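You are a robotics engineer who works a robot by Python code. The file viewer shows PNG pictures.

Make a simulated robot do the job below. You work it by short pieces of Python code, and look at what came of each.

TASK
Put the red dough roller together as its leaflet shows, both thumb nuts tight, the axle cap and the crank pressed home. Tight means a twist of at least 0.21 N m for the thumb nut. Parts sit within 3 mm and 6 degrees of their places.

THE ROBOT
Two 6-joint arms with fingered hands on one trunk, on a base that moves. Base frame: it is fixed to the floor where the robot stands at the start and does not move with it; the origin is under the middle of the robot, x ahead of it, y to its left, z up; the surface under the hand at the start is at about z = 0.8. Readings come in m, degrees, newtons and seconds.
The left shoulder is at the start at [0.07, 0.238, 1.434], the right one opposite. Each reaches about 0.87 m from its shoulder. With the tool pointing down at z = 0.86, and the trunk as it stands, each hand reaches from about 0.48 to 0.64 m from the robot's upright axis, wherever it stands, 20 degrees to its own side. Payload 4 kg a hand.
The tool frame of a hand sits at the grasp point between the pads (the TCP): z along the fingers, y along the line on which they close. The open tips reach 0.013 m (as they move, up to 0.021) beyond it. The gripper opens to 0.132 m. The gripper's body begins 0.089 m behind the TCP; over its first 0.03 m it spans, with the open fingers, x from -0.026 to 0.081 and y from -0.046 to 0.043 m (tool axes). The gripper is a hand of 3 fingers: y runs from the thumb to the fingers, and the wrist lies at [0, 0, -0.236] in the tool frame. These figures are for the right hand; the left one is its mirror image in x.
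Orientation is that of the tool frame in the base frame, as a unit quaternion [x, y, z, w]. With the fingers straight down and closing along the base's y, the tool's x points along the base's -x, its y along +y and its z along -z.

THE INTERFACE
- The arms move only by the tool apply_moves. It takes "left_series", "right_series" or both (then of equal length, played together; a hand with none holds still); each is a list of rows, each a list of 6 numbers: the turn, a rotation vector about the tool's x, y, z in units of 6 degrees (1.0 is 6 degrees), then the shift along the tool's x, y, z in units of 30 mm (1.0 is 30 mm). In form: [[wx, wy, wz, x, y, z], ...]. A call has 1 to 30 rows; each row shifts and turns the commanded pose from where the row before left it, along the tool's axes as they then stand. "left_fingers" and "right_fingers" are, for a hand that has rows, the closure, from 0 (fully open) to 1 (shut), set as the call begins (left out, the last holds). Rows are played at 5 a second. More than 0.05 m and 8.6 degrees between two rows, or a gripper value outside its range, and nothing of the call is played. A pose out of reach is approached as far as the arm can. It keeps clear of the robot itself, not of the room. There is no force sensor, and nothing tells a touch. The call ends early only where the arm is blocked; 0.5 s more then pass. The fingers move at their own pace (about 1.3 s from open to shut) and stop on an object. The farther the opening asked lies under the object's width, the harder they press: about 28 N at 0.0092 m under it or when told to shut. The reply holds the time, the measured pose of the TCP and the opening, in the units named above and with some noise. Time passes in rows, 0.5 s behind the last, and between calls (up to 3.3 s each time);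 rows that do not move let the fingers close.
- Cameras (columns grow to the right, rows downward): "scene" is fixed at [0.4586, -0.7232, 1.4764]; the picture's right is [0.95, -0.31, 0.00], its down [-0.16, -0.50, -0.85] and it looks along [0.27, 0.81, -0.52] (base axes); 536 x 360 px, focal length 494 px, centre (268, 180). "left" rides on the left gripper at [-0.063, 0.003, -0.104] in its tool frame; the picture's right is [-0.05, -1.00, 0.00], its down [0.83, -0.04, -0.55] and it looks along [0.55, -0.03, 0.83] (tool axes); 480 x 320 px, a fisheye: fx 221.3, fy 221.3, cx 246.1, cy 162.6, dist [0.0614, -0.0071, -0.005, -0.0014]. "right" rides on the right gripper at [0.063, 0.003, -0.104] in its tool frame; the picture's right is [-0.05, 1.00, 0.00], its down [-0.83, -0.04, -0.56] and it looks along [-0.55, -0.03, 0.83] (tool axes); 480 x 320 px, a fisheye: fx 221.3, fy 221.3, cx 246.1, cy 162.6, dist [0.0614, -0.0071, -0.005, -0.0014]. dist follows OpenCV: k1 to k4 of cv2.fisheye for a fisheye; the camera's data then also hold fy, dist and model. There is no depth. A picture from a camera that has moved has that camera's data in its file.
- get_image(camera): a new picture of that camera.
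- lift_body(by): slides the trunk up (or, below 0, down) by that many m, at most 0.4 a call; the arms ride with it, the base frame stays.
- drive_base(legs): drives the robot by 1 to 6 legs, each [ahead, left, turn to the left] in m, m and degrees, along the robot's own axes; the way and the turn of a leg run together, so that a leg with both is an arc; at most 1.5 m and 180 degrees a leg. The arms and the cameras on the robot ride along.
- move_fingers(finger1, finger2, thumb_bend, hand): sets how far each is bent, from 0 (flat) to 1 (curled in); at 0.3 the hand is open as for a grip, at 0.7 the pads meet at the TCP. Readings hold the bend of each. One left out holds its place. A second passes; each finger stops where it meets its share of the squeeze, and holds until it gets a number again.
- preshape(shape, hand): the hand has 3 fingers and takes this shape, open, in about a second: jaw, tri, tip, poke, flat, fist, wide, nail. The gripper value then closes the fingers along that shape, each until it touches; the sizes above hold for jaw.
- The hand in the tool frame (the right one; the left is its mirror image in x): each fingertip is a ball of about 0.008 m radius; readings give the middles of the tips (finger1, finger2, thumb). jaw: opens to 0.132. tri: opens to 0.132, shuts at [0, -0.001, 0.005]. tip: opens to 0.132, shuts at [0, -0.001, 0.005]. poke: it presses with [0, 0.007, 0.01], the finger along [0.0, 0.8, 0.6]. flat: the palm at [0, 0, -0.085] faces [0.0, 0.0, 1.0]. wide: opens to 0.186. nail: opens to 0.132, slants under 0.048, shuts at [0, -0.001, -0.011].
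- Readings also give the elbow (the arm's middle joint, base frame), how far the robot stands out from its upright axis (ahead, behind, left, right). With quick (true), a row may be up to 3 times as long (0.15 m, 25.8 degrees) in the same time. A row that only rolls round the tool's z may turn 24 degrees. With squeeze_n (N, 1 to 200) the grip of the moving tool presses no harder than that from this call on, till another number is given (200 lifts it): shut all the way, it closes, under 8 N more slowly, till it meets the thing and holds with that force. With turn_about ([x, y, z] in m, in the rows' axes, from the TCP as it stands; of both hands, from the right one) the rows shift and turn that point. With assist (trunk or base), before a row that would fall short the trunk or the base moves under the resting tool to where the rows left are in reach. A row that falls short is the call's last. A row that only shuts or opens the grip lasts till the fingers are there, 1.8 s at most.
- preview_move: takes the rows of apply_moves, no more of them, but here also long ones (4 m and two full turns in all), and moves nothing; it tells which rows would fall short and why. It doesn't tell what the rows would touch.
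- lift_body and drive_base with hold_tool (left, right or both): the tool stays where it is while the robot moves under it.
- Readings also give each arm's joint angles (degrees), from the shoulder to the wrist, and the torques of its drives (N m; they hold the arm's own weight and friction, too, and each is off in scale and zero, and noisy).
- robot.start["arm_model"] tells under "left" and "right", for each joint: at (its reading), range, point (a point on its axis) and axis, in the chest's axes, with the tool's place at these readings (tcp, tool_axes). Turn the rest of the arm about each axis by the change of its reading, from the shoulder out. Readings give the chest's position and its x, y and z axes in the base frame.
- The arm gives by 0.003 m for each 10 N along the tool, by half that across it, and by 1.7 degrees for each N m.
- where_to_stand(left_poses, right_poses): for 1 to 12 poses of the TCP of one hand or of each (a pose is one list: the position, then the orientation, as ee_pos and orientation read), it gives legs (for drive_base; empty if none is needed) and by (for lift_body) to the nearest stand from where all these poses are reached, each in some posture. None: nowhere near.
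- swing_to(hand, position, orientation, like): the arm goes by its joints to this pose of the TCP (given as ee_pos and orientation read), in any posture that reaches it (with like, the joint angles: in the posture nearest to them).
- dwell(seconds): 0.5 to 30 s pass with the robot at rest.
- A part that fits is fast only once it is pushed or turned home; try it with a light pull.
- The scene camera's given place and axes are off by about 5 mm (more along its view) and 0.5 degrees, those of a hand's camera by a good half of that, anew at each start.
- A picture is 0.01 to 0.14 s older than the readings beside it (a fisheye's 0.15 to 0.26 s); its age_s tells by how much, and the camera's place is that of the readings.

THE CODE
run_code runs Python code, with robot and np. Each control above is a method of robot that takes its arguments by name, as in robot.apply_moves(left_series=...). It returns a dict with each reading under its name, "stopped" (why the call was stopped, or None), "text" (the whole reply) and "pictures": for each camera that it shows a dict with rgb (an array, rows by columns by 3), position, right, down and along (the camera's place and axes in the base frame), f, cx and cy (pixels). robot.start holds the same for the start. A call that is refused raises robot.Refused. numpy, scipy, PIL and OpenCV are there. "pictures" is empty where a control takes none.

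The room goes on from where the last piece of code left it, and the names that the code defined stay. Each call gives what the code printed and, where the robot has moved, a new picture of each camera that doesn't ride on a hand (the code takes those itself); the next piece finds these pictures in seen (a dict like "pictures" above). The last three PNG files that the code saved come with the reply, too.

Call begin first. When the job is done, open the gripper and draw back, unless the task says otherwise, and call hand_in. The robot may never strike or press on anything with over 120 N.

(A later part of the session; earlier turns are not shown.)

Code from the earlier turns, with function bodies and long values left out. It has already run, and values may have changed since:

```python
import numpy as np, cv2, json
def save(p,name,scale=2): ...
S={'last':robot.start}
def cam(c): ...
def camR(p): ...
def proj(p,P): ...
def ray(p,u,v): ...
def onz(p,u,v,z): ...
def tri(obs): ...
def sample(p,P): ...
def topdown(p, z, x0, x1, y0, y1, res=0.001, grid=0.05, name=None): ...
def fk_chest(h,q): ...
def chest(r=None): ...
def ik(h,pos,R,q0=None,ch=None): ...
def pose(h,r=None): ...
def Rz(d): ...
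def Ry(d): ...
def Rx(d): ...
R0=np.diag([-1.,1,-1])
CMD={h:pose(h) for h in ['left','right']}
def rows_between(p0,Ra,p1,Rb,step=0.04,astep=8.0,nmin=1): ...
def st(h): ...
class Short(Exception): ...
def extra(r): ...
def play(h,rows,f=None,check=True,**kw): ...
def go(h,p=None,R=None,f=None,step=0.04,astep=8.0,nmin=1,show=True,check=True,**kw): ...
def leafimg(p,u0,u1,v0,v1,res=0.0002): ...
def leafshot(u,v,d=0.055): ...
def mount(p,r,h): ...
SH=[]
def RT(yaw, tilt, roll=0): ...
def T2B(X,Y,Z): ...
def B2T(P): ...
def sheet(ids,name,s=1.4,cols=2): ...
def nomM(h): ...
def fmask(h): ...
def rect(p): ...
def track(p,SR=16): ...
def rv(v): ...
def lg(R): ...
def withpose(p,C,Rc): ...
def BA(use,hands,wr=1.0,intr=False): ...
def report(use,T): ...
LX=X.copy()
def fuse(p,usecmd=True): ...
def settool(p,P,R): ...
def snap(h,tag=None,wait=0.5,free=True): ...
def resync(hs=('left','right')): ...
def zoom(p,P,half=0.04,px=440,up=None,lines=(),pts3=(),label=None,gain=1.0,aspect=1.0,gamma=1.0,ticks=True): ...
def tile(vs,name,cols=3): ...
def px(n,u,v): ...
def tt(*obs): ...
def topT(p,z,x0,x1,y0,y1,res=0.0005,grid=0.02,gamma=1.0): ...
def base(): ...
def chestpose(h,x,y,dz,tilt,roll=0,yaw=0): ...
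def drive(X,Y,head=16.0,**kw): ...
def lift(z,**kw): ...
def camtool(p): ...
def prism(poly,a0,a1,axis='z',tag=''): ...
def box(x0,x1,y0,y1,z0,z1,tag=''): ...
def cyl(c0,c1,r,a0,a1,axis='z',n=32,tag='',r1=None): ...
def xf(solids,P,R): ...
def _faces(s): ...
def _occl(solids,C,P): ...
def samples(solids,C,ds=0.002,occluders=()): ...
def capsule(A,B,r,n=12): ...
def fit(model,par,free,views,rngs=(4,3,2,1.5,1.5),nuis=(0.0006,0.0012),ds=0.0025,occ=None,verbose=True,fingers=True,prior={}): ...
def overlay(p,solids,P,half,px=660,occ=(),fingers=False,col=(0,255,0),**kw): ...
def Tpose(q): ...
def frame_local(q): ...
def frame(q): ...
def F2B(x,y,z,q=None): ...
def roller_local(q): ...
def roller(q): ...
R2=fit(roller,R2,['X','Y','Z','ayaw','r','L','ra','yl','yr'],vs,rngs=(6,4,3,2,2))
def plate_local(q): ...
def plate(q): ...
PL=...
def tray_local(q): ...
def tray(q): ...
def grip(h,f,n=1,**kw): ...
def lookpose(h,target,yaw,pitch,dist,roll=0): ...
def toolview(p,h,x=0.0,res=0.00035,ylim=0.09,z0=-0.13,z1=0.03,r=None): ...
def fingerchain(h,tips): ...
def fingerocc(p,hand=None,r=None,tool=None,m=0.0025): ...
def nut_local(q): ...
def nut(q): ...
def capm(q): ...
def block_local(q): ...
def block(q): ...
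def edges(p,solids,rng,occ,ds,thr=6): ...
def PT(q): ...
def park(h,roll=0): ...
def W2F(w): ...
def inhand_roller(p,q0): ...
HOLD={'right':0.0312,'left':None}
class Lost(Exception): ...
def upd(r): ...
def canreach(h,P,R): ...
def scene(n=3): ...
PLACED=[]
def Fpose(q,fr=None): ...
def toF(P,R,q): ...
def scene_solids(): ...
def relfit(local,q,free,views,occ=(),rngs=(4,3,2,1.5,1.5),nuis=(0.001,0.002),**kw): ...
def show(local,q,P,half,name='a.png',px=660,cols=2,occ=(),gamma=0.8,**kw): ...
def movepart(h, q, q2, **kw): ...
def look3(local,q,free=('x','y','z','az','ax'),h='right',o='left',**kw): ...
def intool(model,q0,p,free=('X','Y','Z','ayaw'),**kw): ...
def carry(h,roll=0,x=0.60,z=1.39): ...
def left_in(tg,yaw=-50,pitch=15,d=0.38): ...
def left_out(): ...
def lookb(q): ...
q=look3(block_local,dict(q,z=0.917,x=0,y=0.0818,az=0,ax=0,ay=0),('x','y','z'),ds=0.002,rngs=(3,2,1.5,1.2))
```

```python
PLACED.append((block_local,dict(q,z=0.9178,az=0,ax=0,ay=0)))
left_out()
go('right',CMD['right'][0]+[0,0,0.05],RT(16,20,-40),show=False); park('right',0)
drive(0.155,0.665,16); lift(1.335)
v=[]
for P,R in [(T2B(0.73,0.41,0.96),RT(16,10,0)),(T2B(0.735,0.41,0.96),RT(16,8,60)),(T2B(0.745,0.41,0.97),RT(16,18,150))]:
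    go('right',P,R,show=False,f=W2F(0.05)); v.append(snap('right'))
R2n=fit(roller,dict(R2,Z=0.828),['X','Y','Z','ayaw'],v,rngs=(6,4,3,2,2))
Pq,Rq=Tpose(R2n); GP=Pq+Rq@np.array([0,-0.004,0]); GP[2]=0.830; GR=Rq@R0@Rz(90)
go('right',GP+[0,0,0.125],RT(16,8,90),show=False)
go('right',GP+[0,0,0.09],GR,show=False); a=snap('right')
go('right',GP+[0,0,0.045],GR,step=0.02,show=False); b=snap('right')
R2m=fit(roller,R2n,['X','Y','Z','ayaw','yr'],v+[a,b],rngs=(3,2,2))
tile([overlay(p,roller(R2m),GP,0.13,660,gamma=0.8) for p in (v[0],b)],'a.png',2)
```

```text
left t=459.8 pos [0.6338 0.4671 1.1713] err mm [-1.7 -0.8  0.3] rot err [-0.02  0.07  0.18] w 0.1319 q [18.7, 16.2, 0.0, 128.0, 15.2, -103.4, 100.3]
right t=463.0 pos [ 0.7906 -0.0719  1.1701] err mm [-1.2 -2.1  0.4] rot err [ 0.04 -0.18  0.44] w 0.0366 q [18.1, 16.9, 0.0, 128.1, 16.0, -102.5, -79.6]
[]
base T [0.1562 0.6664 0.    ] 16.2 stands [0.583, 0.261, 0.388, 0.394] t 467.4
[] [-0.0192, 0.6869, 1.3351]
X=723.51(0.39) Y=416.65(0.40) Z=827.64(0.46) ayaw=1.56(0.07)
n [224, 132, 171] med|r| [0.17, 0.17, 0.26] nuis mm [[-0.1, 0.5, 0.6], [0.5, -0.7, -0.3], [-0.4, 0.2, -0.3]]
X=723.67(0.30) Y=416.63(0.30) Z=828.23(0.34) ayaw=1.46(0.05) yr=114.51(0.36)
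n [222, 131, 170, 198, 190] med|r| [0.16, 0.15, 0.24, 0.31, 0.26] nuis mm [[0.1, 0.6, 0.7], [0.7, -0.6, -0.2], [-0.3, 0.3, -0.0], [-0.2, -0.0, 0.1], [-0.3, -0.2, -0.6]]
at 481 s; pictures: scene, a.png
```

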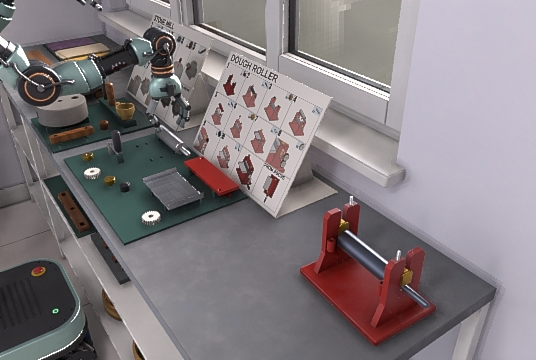

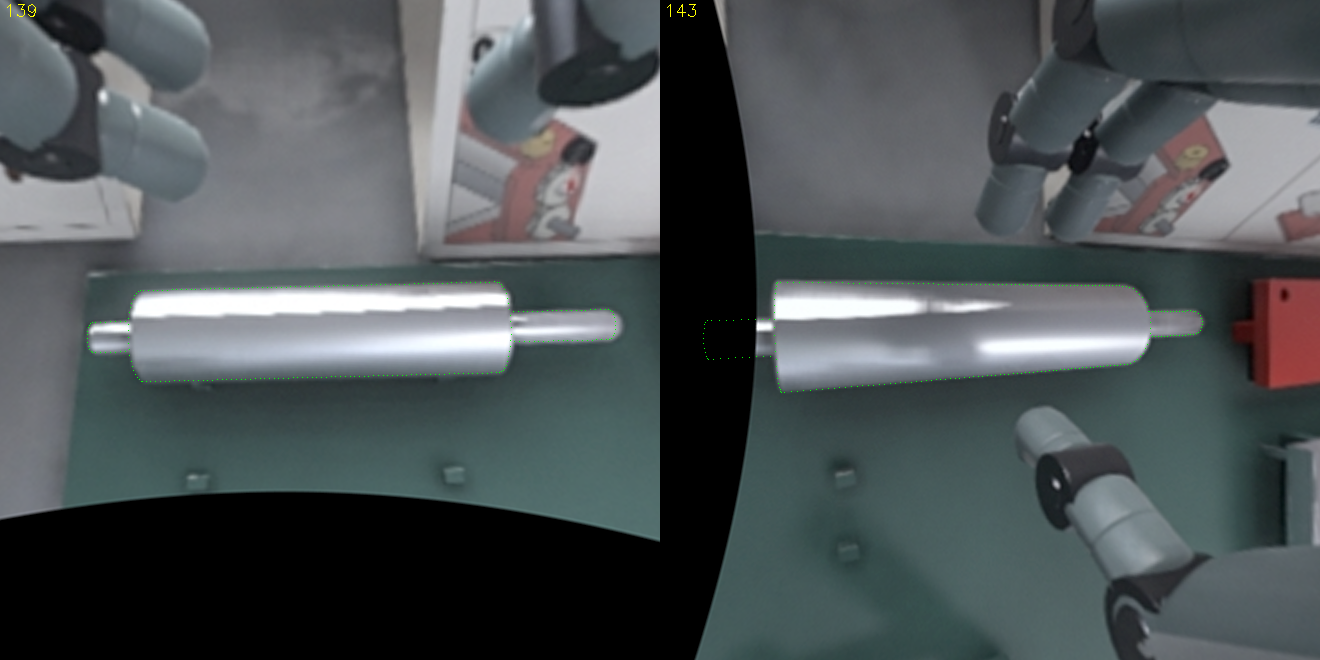

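```python
Pq,Rq=Tpose(R2m); GP=Pq+Rq@np.array([0,-0.004,0]); GP[2]=0.8295
go('right',GP,Rq@R0@Rz(90),step=0.012)
r=grip('right',1.0,3); inhand_roller(snap('right',free=False),R2m); HOLD['right']=r['right_gripper_width']
for dz in (0.01,0.035,0.07,0.10):
    go('right',GP+[0,0,dz],step=0.007,show=False); inhand_roller(snap('right'),R2m)
go('right',*chestpose('right',0.60,-0.25,-0.375,0,90),step=0.01)
lift(1.39)
drive(0.172,-0.095,16)
a=snap('right'); qq=inhand_roller(a,R2m)
```

```text
right t=482.5 pos [0.5939 0.5862 0.8289] err mm [ 1.6  0.3 -0.6] rot err [-0.14 -0.18  0.12] w 0.0506 q [27.3, 3.7, 0.0, 68.4, 3.1, -95.4, -1.9]
t 484.8 in tool [ 6.2  1.6 -2. ] axis [ 1.      0.0033 -0.0079] w 0.0324 [0.61, 0.61, 0.61] [[0.0115, 0.024, 0.0045], [-0.0122, 0.0237, 0.0039], [0.0004, -0.0223, 0.003]] [14.98, 0.84, -0.15, 7.16, -0.12, 0.61, 0.18]
t 486.2 in tool [ 6.3  1.7 -2. ] axis [ 1.      0.0032 -0.0036] w 0.0324 [0.61, 0.61, 0.61] [[0.0115, 0.024, 0.0045], [-0.0122, 0.0237, 0.0039], [0.0004, -0.0223, 0.003]] [13.95, 1.16, -0.29, 7.43, -0.16, 0.0, 0.25]
t 487.8 in tool [ 6.   1.7 -1.9] axis [ 1.      0.0039 -0.004 ] w 0.0324 [0.61, 0.61, 0.61] [[0.0115, 0.024, 0.0045], [-0.0122, 0.0237, 0.0039], [0.0004, -0.0223, 0.003]] [14.17, 1.02, 0.12, 7.13, -0.07, -0.05, 0.18]
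t 489.8 in tool [ 6.1  1.7 -2. ] axis [ 1.      0.0029 -0.0033] w 0.0319 [0.61, 0.61, 0.61] [[0.0115, 0.024, 0.0045], [-0.0122, 0.0237, 0.0039], [0.0004, -0.0223, 0.003]] [14.47, 1.28, -0.1, 6.96, -0.11, 0.01, 0.2]
t 491.7 in tool [ 6.1  1.6 -1.8] axis [1.     0.0019 0.0006] w 0.0319 [0.61, 0.61, 0.61] [[0.0115, 0.024, 0.0045], [-0.0122, 0.0237, 0.0039], [0.0004, -0.0223, 0.003]] [14.94, 0.69, -0.23, 6.81, -0.09, 0.02, 0.2]
right t=493.4 pos [0.6251 0.6106 0.9593] err mm [ 0.8 -0.9 -1.4] rot err [ 0.02 -0.16  0.22] w 0.0319 q [38.7, 2.0, 0.0, 74.0, 1.8, -112.4, -1.0]
[] [-0.0179, 0.6883, 1.3893]
[]
base T [ 0.1748 -0.0786  0.    ] 16.2 stands [0.664, 0.261, 0.386, 0.3] t 498.5
t 499.0 in tool [ 5.9  1.3 -1.9] axis [ 1.      0.0029 -0.0005] w 0.0319 [0.61, 0.61, 0.61] [[0.0115, 0.0232, 0.0041], [-0.012, 0.0227, 0.0037], [0.0004, -0.0223, 0.003]] [16.31, 0.47, -0.29, 7.36, -0.09, 0.05, 0.23]
at 499 s; pictures: scene
```

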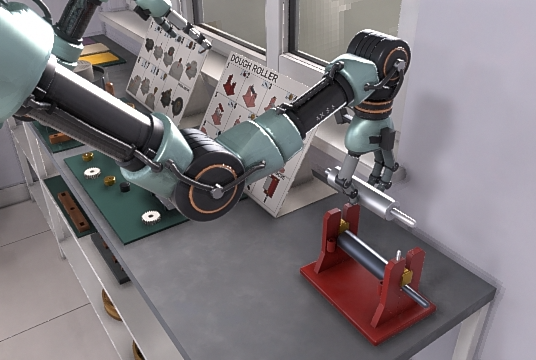

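```python
tg=F2B(0,0,0.94); left_in(tg,-47,14,0.38)
q=toF(*Tpose(qq),qq); q=movepart('right',q,dict(q,x=0,y=0,z=0.985,az=0,ax=0,ay=0),step=0.012); q=look3(roller_local,q)
q=movepart('right',q,dict(q,x=0,y=0,z=0.959,az=0,ax=0,ay=0),step=0.006); q=look3(roller_local,q)
show(roller_local,q,F2B(0,0,0.94),0.11,occ=S['fo'])
```

```text
left t=503.5 pos [0.6711 0.0657 1.0117] err mm [-1.3  0.   0.6] rot err [-0.47  0.12  0.02] w 0.1319 q [1.8, -10.1, 0.0, 66.1, 111.0, -71.4, -35.9]
right t=504.8 pos [ 0.8482 -0.1305  0.9842] err mm [ 0.6 -0.5  1.7] rot err [ 0.02  0.17 -0.16] w 0.0319 q [38.4, 5.5, 0.0, 68.5, 4.5, -106.5, 0.3]
w 0.0319 lag mm (base) [-0.1  0.4  0.6]
x=-0.35(0.13) y=-3.43(0.22) z=982.55(0.14) az=0.06(0.08) ax=-0.30(0.10)
n [349, 1172, 1273] med|r| [0.22, 0.36, 0.26] nuis mm [[-0.1, -0.9, -0.9], [-0.0, 1.9, -0.2], [-0.5, -0.7, 0.1]]
right t=506.7 pos [ 0.8478 -0.1265  0.9592] err mm [0.7 0.  0.3] rot err [-0.28  0.1  -0.03] w 0.031 q [37.7, 4.9, 0.0, 65.1, 4.0, -102.5, 0.2]
w 0.031 lag mm (base) [1.1 0.1 0.4]
x=-0.21(0.12) y=-0.00(0.23) z=958.56(0.14) az=0.15(0.07) ax=0.31(0.11)
n [409, 1072, 1234] med|r| [0.24, 0.36, 0.28] nuis mm [[-0.7, -0.6, -1.4], [0.2, 1.6, -0.0], [-0.6, -0.5, 0.1]]
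at 507 s; pictures: scene, a.png
```

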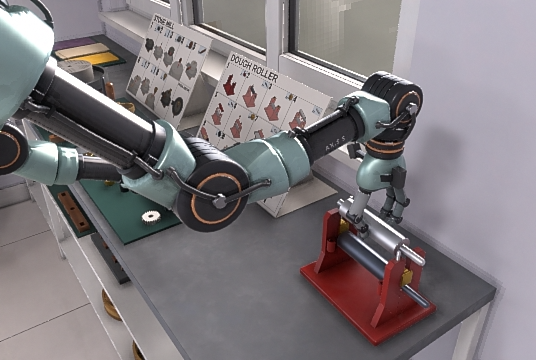

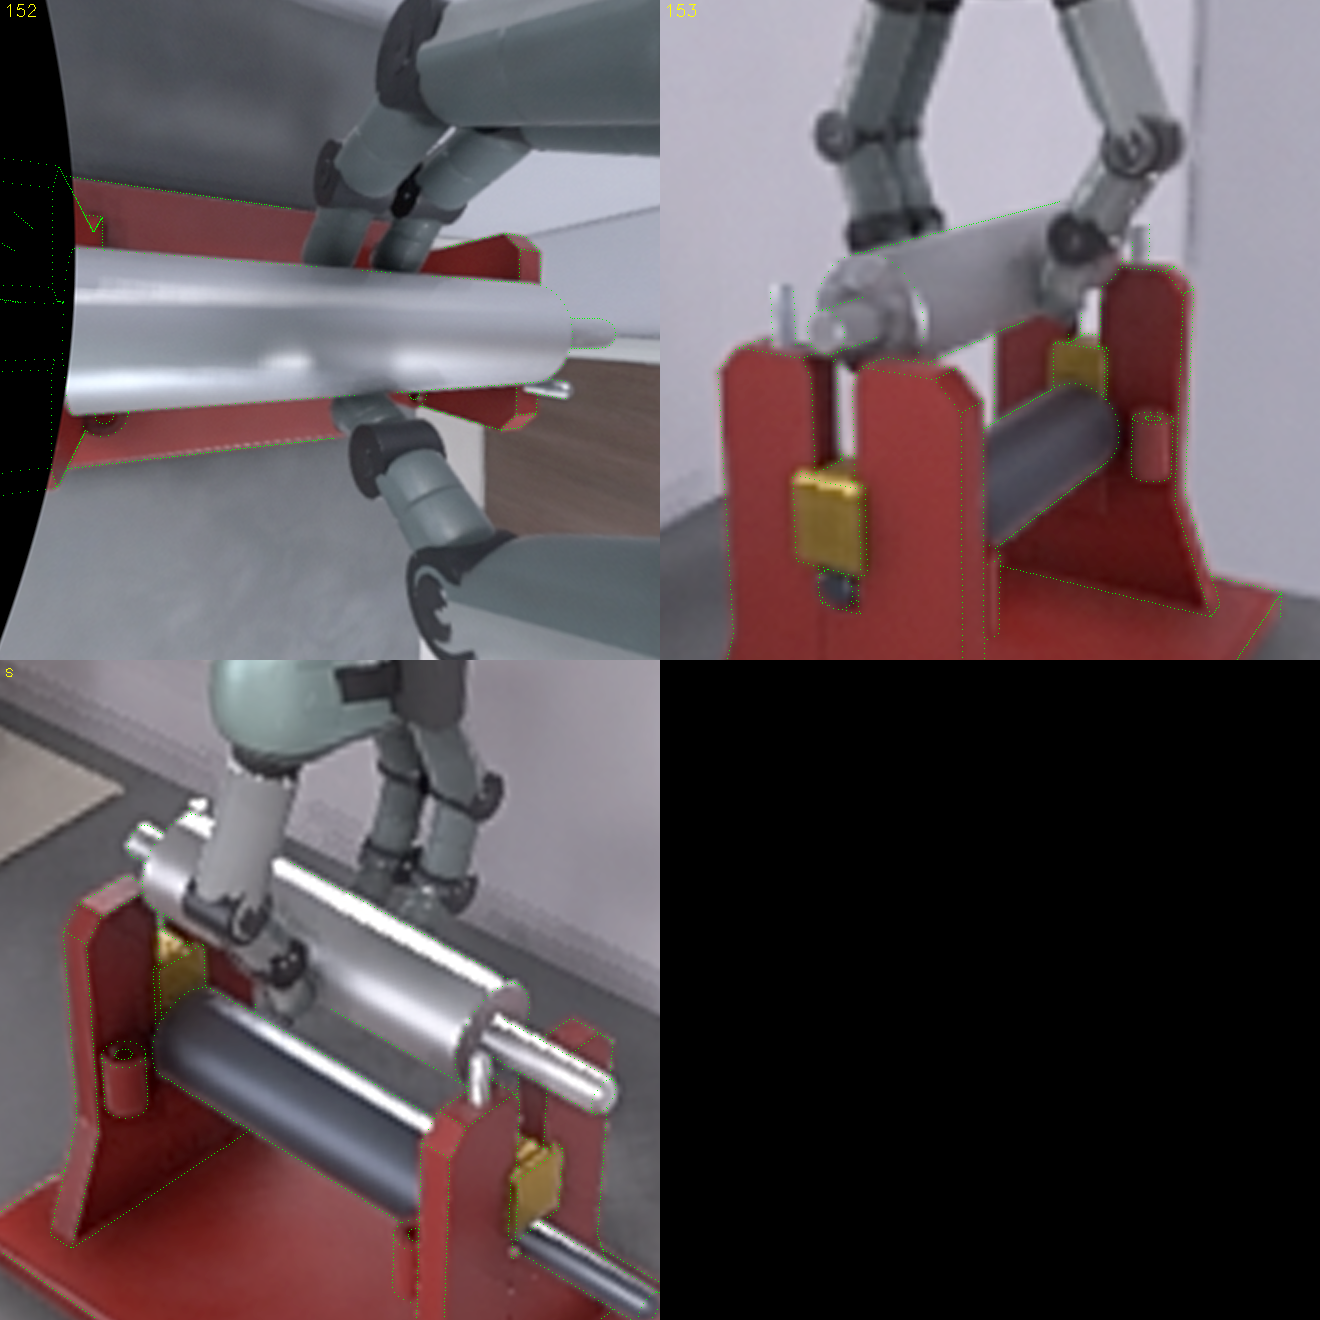

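```python
q=movepart('right',q,dict(q,x=0,y=0,z=0.939,az=0,ax=0.001),step=0.003); q=look3(roller_local,q)
q=movepart('right',q,dict(q,x=0,y=0,z=0.9235,az=0,ax=0),step=0.002); q=look3(roller_local,q)
show(roller_local,q,F2B(0,0,0.92),0.11,occ=S['fo'])
```

```text
right t=509.0 pos [ 0.8479 -0.1251  0.94  ] err mm [0.6 1.4 0.6] rot err [-0.04  0.16  0.13] w 0.031 q [37.3, 4.7, 0.0, 62.4, 3.8, -99.4, 0.2]
w 0.031 lag mm (base) [0.5 1.3 0.3]
x=-0.06(0.10) y=1.04(0.23) z=939.56(0.14) az=0.06(0.07) ax=0.27(0.11)
n [475, 993, 1171] med|r| [0.24, 0.39, 0.29] nuis mm [[-0.5, -0.9, -1.0], [0.5, 0.9, -0.4], [-0.5, -0.6, -0.0]]
right t=511.5 pos [ 0.847  -0.1263  0.925 ] err mm [-0.6  1.2  1.7] rot err [0.24 0.07 0.11] w 0.031 q [36.9, 4.7, 0.0, 60.3, 3.8, -96.8, 0.0]
w 0.031 lag mm (base) [-0.3  0.4  1.6]
x=-0.43(0.09) y=0.12(0.27) z=924.56(0.15) az=0.00(0.07) ax=0.27(0.12)
n [497, 952, 1118] med|r| [0.26, 0.44, 0.27] nuis mm [[-0.5, -0.4, -1.7], [0.4, 0.2, -0.5], [-0.4, -0.6, 0.0]]
at 512 s; pictures: scene, a.png
```

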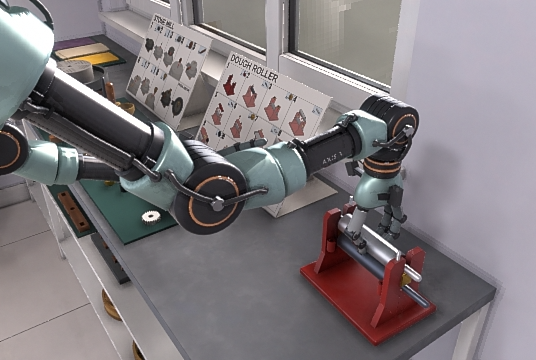

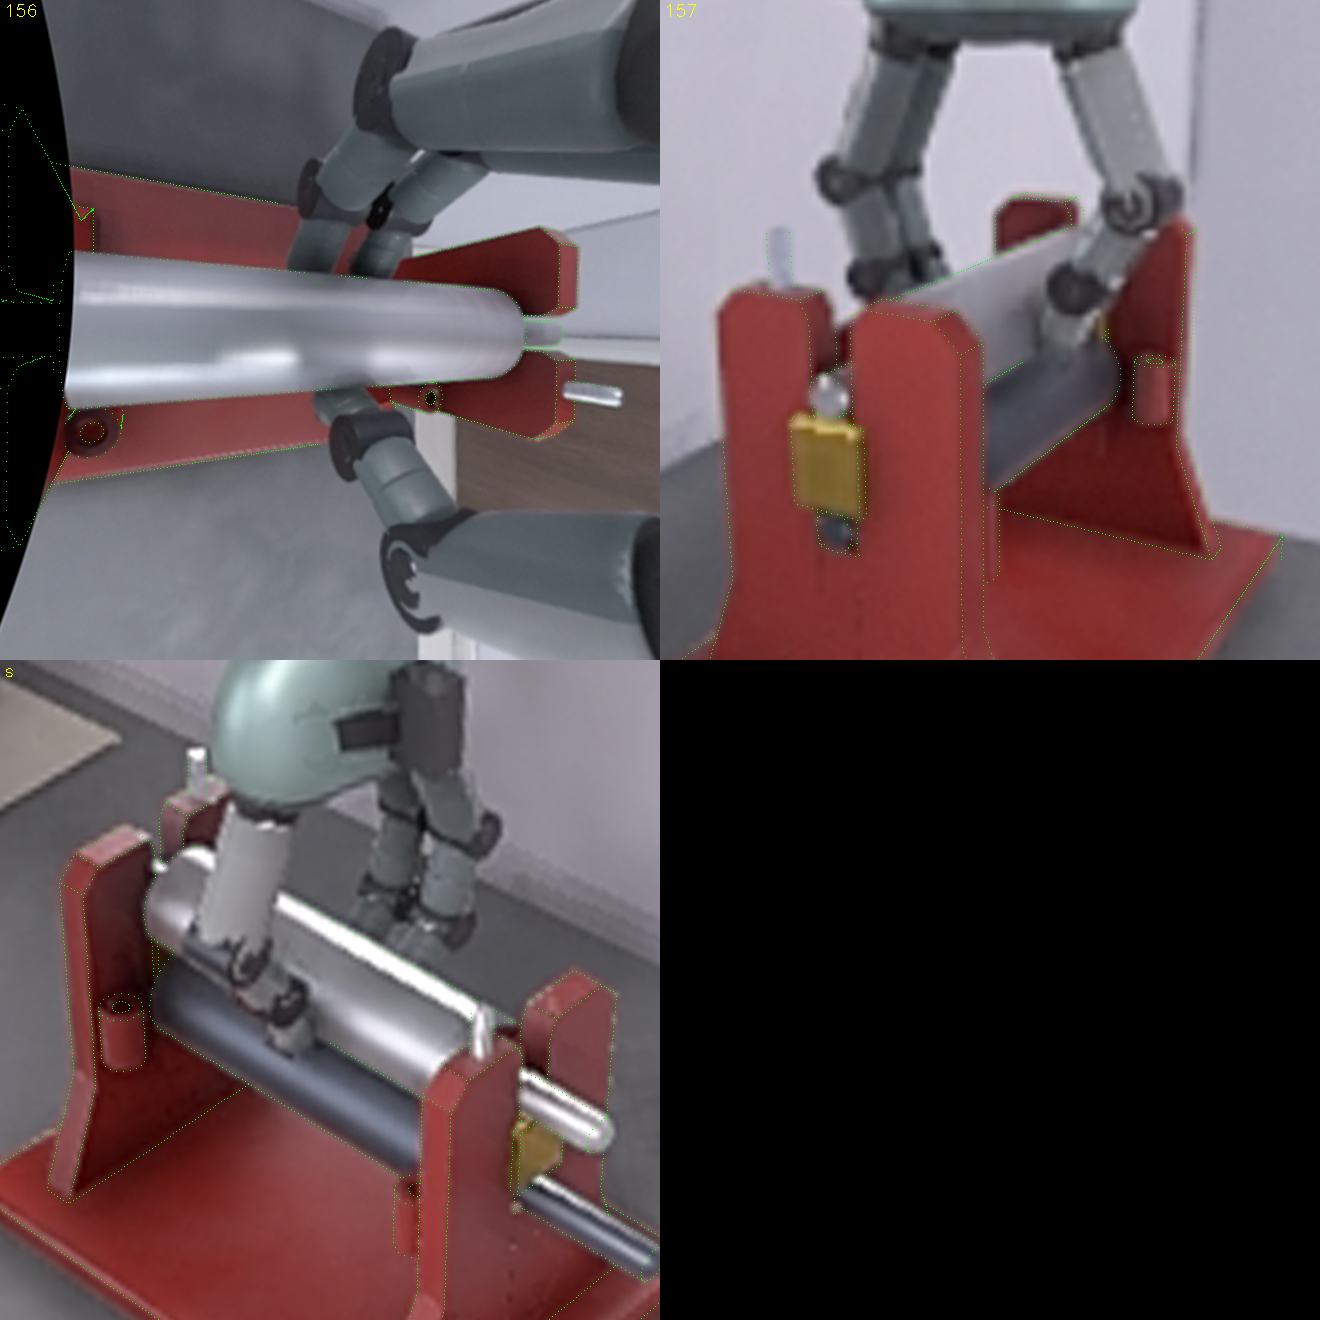

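```python
HOLD['right']=None; grip('right',W2F(0.055),2)
go('right',CMD['right'][0]+[0,0,0.075],step=0.02)
q=look3(roller_local,dict(q,z=0.9235,ax=0,az=0)); RQ2=dict(q,az=0,ax=0); PLACED.append((roller_local,RQ2))
show(None,q,F2B(0,0,0.92),0.11,occ=S['fo'])
left_out()
go('right',CMD['right'][0]+[0,0,0.04],RT(16,15,90),show=False); park('right',30)
drive(0.16,0.42,16); lift(1.335)
v=[]
for P,R in [(T2B(0.72,0.167,0.95),RT(16,8,0)),(T2B(0.73,0.21,0.95),RT(16,8,70)),(T2B(0.74,0.167,0.96),RT(16,20,170)),(T2B(0.73,0.167,0.92),RT(16,0,90))]:
    go('right',P,R,show=False,f=W2F(0.07)); v.append(snap('right'))
PLn=fit(plate,dict(PL,Y=0.165,w=0.03,L=0.095,Z=0.831),['X','Y','Z','ayaw','w','L','t','sx','sy','hr'],v,rngs=(6,4,3,2,1.5))
tile([overlay(p,plate(PLn),PT(PLn),0.06,330,gamma=0.8,aspect=2,up=T2B(1,0,0)) for p in S['fitviews']],'b.png',2)
```

```text
right t=514.6 pos [ 0.8471 -0.1284  0.9971] err mm [-0.5 -0.9 -1.2] rot err [ 0.1  -0.11  0.02] w 0.0552 q [39.0, 5.3, 0.0, 70.0, 4.2, -108.6, 0.7]
w 0.0552 lag mm (base) [-0.3 -0.1 -0.9]
x=0.46(0.10) y=-0.02(0.14) z=924.24(0.16) az=0.15(0.09) ax=0.10(0.13)
n [720, 1014, 1130] med|r| [0.23, 0.4, 0.25] nuis mm [[0.0, -0.7, 0.3], [0.4, 1.1, -0.5], [-0.4, -0.7, 0.1]]
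left t=519.0 pos [0.6474 0.3943 1.1717] err mm [0.2 1.6 1.1] rot err [ 0.08 -0.28 -0.02] w 0.1319 q [19.0, 15.4, 0.0, 127.4, 14.7, -102.8, 99.5]
right t=522.3 pos [ 0.8039 -0.1431  1.1687] err mm [-0.5  1.7 -0.1] rot err [-0.2  -0.18  0.19] w 0.0552 q [18.2, 17.3, 0.0, 127.7, 16.0, -102.2, -49.4]
[]
base T [0.1585 0.4188 0.    ] 16.2 stands [0.597, 0.261, 0.38, 0.397] t 525.4
[] [0.0488, 0.4473, 1.3325]
X=729.47(0.37) Y=165.97(0.47) Z=835.21(1.29) ayaw=1.50(0.06) w=34.38(0.21) L=95.06(0.56) t=0.40(0.52) sx=20.62(0.26) sy=81.19(0.64) hr=2.86(0.19)
n [275, 216, 81, 167] med|r| [0.19, 0.13, 0.14, 0.22] nuis mm [[-0.1, 0.3, 0.5], [0.1, 0.1, 0.2], [-0.0, -0.1, -0.1], [0.1, -0.3, -0.6]]
at 539 s; pictures: scene, a.png, b.png
```

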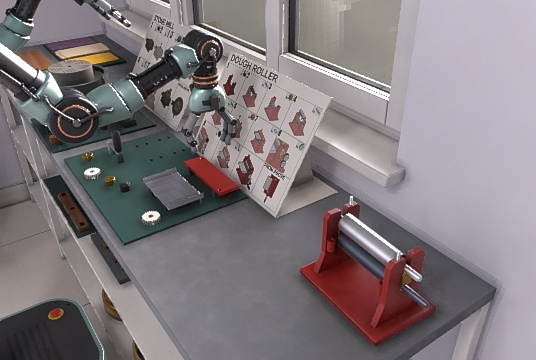

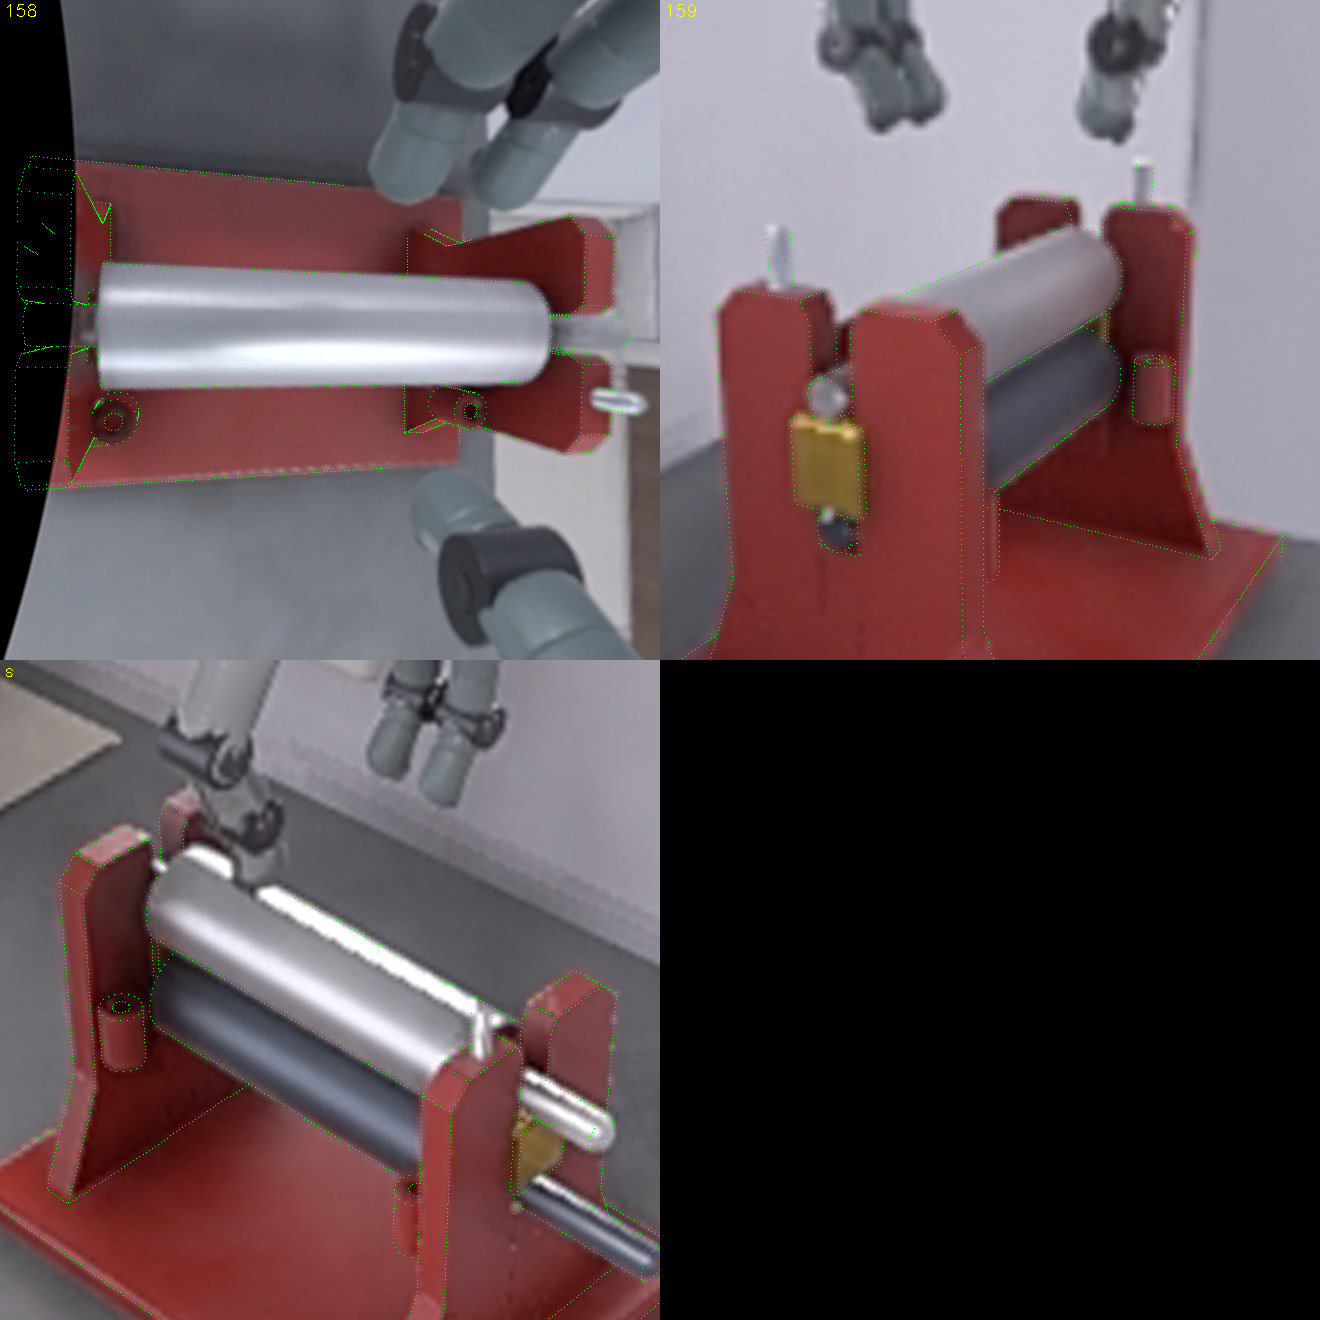

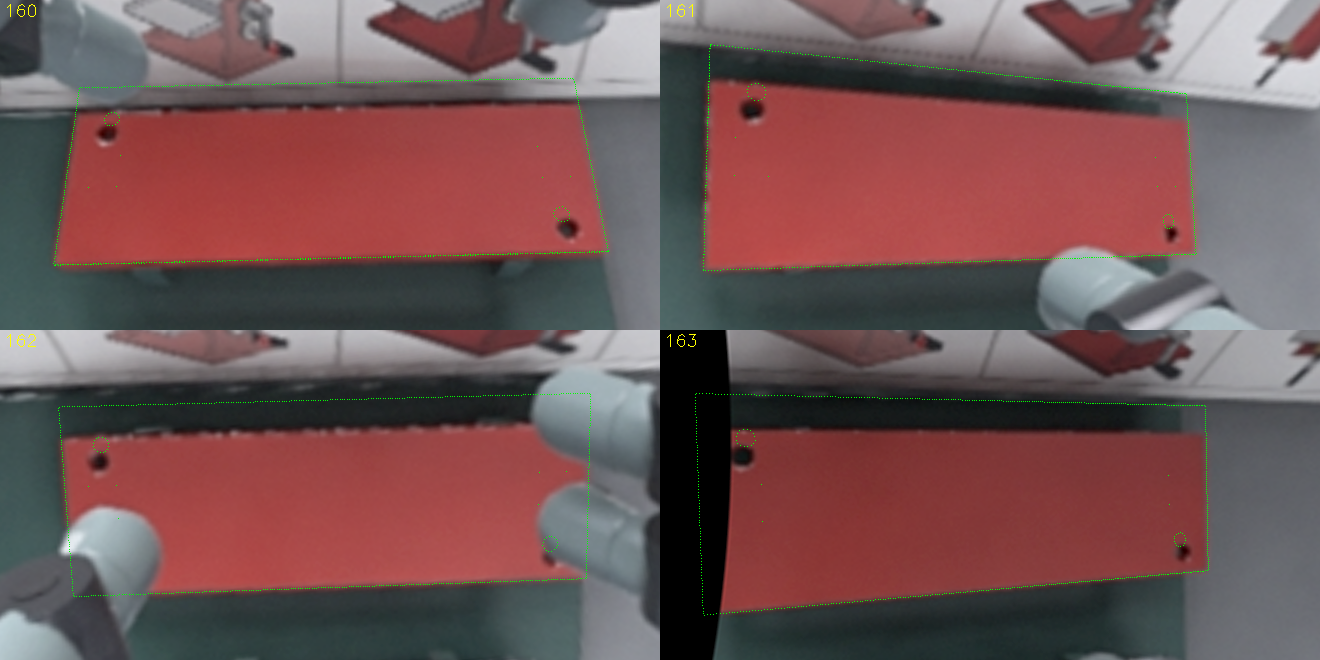

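```python
PLn=fit(plate,dict(PL,X=0.724,Y=0.166,w=0.029,L=0.095,Z=0.835,ayaw=np.radians(1.5),t=0.007,sx=0.0203,sy=0.0819,th=0.016),['X','Y','Z','ayaw','w','L','t','sx','sy','hr'],v+[SH[39],SH[0],SH[10],SH[29]],rngs=(3,2,1.5,1.5),prior={'t':0.001})
tile([overlay(p,plate(PLn),PT(PLn),0.06,330,gamma=0.8,aspect=2,up=T2B(1,0,0) if p['id']!=39 else None) for p in S['fitviews']],'b.png',2)
P39=S['fitviews'][4]
tile([overlay(P39,plate(PLn),PT(PLn)+T2B(0,-0.08,-0.01),0.03,660,gamma=0.7,aspect=1.5)],'a.png',1)
```

```text
X=723.96(0.27) Y=165.90(0.26) Z=836.58(0.44) ayaw=1.49(0.04) w=28.52(0.07) L=93.99(0.20) t=7.75(0.13) sx=20.19(0.13) sy=81.69(0.19) hr=3.33(0.08)
n [281, 230, 210, 186, 357, 306, 307, 305] med|r| [0.16, 0.11, 0.2, 0.14, 0.21, 0.17, 0.19, 0.26] nuis mm [[0.4, 0.5, 0.0], [0.6, -0.5, -0.1], [-0.3, -0.3, -0.6], [0.1, -0.5, -0.6], [-0.4, 0.1, -0.9], [-0.3, 0.7, 1.0], [-0.6, 0.6, 0.8], [0.5, -0.7, 0.3]]
at 539 s; pictures: b.png, a.png
```

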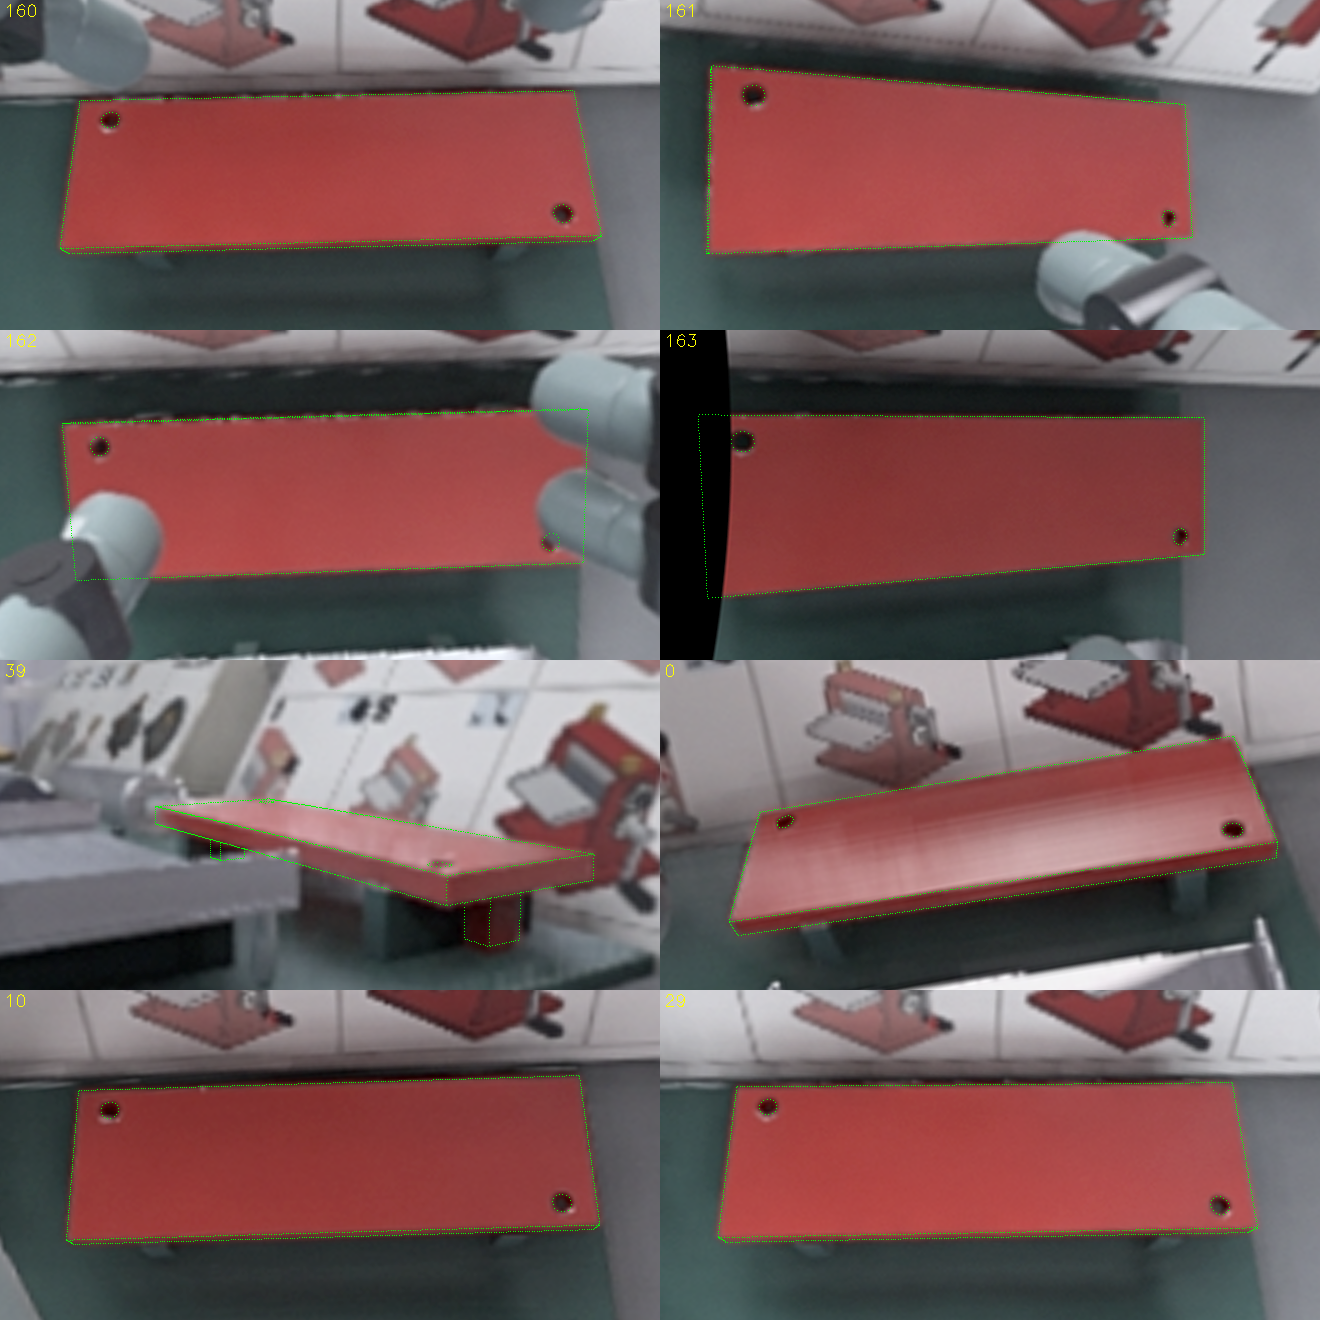

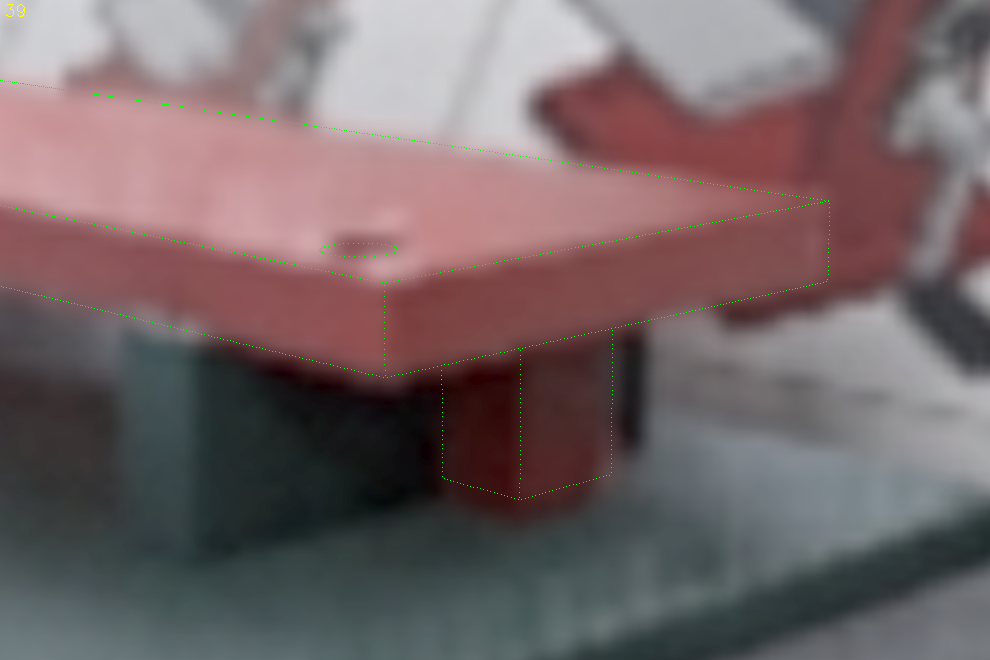

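```python
PLn.update(th=0.0185,tl=0.0055)
nL=np.linalg.svd(LX-LX.mean(0))[2][2]; nL*=np.sign(nL[2]); print('leaflet clearance of far tip',(T2B(0.724+0.043,0.166,0.832)-LX.mean(0))@nL)
PLm=fit(plate,PLn,['X','Y','Z','ayaw'],v,rngs=(2,1.5))
Pq,Rq=Tpose(PLm); GP=Pq+[0,0,-0.0005]; GR=Rq@R0@Rz(90)
go('right',GP+[0,0,0.04],GR,f=W2F(0.068),step=0.015); a=snap('right')
go('right',GP,GR,step=0.008); b=snap('right')
def inhand(model,q0,p,free=('X','Y','Z','ayaw','ax','ay'),**kw):
    q=fit(model,dict(dict(ax=0,ay=0),**q0),list(free),[p],nuis=(1e-5,1e-5),verbose=False,**kw); P,R=p['tool']; Pq,Rq=Tpose(q); r=p['r']; h=p['hand']
    print('in tool',np.round(R.T@(Pq-P)*1000,1),'angles',np.round(np.degrees([q['ayaw'],q['ax'],q['ay']]),2),'w',r[h+'_gripper_width'],r[h+'_fingertips'])
    return q
inhand(plate,PLm,b)
r=grip('right',W2F(0.049),3); c=snap('right',free=False); qq=inhand(plate,PLm,c); HOLD['right']=r['right_gripper_width']
go('right',GP+[0,0,0.008],GR,step=0.004); d=snap('right'); qq=inhand(plate,dict(qq,Z=qq['Z']+0.008),d)
go('right',GP+[0,0,0.03],GR,step=0.007); d=snap('right'); qq=inhand(plate,dict(qq,Z=qq['Z']+0.022),d)
sheet([b['id'],d['id']],'a.png')
```

```text
leaflet clearance of far tip 0.021255294799876954
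X=723.80(0.33) Y=166.23(0.35) Z=837.07(0.36) ayaw=1.47(0.05)
n [282, 229, 211, 185] med|r| [0.17, 0.13, 0.19, 0.13] nuis mm [[0.2, 0.7, 0.4], [0.4, -0.3, 0.3], [-0.5, -0.1, -0.3], [-0.1, -0.4, -0.3]]
right t=539.6 pos [0.6561 0.3467 0.8761] err mm [-0.  -1.2 -0.5] rot err [-0.12  0.23 -0.12] w 0.0684 q [27.6, 3.8, 0.0, 76.8, 3.5, -104.5, -1.1]
right t=541.6 pos [0.6578 0.3474 0.8361] err mm [ 1.7 -0.5 -0.5] rot err [-0.12  0.23 -0.12] w 0.0684 q [26.9, 3.6, 0.0, 70.5, 3.3, -97.6, -1.4]
in tool [ 0.2  0.6 -1.4] angles [ 1.38 -0.02  0.01] w 0.0684 [[0.0123, 0.0419, 0.005], [-0.0114, 0.0415, 0.0048], [0.0, -0.0428, 0.0036]]
in tool [ 0.4  0.6 -1.7] angles [ 1.39 -0.05 -0.03] w 0.0516 [[0.0124, 0.0338, 0.0055], [-0.0122, 0.0338, 0.0052], [0.0003, -0.0354, 0.0044]]
right t=545.4 pos [0.6577 0.3486 0.8438] err mm [ 1.6  0.7 -0.8] rot err [-0.12  0.23 -0.12] w 0.0515 q [27.0, 3.6, 0.0, 71.7, 3.3, -98.8, -1.3]
in tool [ 0.5  0.2 -1.3] angles [ 1.45 -0.08 -0.03] w 0.0515 [[0.0124, 0.0338, 0.0055], [-0.0122, 0.0338, 0.0052], [0.0003, -0.0354, 0.0044]]
right t=547.0 pos [0.6561 0.3475 0.8667] err mm [-0.  -0.4  0.1] rot err [-0.12  0.23 -0.12] w 0.0515 q [27.3, 3.8, 0.0, 75.5, 3.5, -102.8, -1.1]
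in tool [ 0.   0.2 -1.1] angles [ 1.48 -0.02 -0.14] w 0.0515 [[0.0124, 0.0338, 0.0055], [-0.0122, 0.0338, 0.0052], [0.0003, -0.0354, 0.0044]]
at 548 s; pictures: scene, a.png
```

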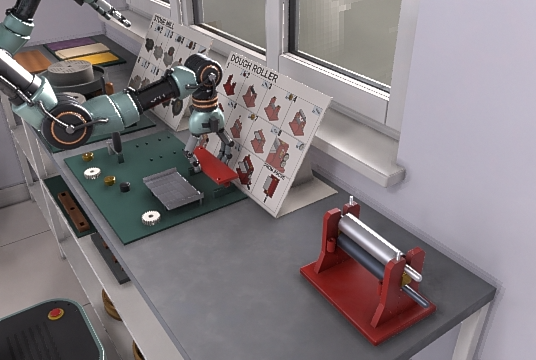

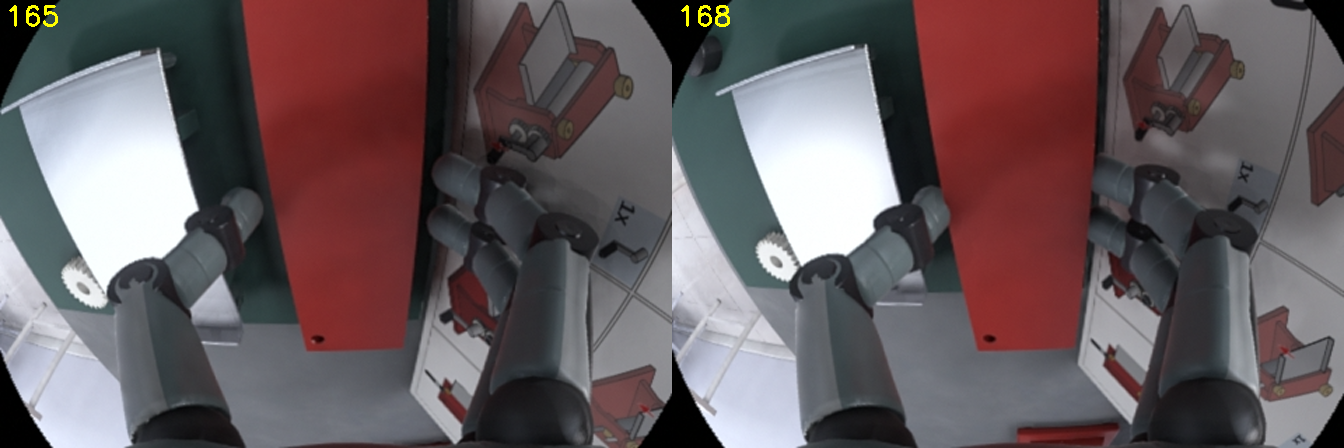

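```python
go('right',GP+[0,0,0.09],GR,step=0.01,show=False)
go('right',*chestpose('right',0.60,-0.25,-0.372,0,90),step=0.01)
lift(1.39)
drive(0.172,-0.10,16)
def predict(q0,p0,p1):
    # part pose (T params) in picture p1, if it kept its in-hand pose of p0
    P0,Ra=p0['tool']; P1,Rb=p1['tool']; Pq,Rq=Tpose(q0); D=Rb@Ra.T; P=P1+D@(Pq-P0); R=Rz(-15)@D@Rq
    az=np.arctan2(R[1,0]-R[0,1],R[0,0]+R[1,1]); t=lg(rv([0,0,-az])@R); c=B2T(P)
    return dict(q0,X=c[0],Y=c[1],Z=c[2],ayaw=az,ax=t[0],ay=t[1])
a=snap('right'); q1=inhand(plate,predict(qq,d,a),a)
tg=F2B(0,0,0.96); left_in(tg,-47,12,0.38)
q=toF(*Tpose(q1),q1); q=movepart('right',q,dict(q,x=0,y=0,z=0.998,az=0,ax=0,ay=0),step=0.01)
q=look3(plate_local,q,('x','y','z','az','ax','ay'))
show(plate_local,q,F2B(0,0,0.96),0.11,occ=S['fo'])
```

```text
right t=550.7 pos [0.6908 0.3731 0.9627] err mm [ 0.3 -0.1 -0.2] rot err [-0.11  0.23  0.15] w 0.0515 q [39.2, 1.8, 0.0, 73.7, 1.5, -113.0, -0.7]
[] [0.0486, 0.4473, 1.3904]
[]
base T [ 0.1728 -0.1182  0.    ] 16.1 stands [0.667, 0.261, 0.381, 0.297] t 555.6
in tool [-0.5  0.2 -0.6] angles [ 1.17 -0.07 -0.3 ] w 0.0515 [[0.0124, 0.0338, 0.0055], [-0.0122, 0.0338, 0.0052], [0.0003, -0.0354, 0.0044]]
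left t=560.3 pos [0.6701 0.0686 1.0216] err mm [-0.7  1.2 -0.5] rot err [-0.06  0.13  0.11] w 0.1319 q [0.9, -5.3, 0.0, 69.0, 116.0, -73.1, -33.9]
right t=561.3 pos [ 0.8467 -0.1236  0.9983] err mm [-0.1 -0.9  0.9] rot err [-0.07  0.16 -0.07] w 0.0515 q [40.0, -0.4, 0.0, 68.9, -0.4, -108.9, 2.2]
w 0.0515 lag mm (base) [-0.   0.3  0.6]
x=-0.68(0.22) y=0.53(0.26) z=999.40(0.17) az=0.05(0.10) ax=-0.06(0.09) ay=0.02(0.18)
n [201, 1324, 1380] med|r| [0.13, 0.34, 0.22] nuis mm [[-0.9, 0.2, 0.8], [0.3, 1.3, 0.1], [-0.4, -0.5, 0.2]]
at 562 s; pictures: scene, a.png
```

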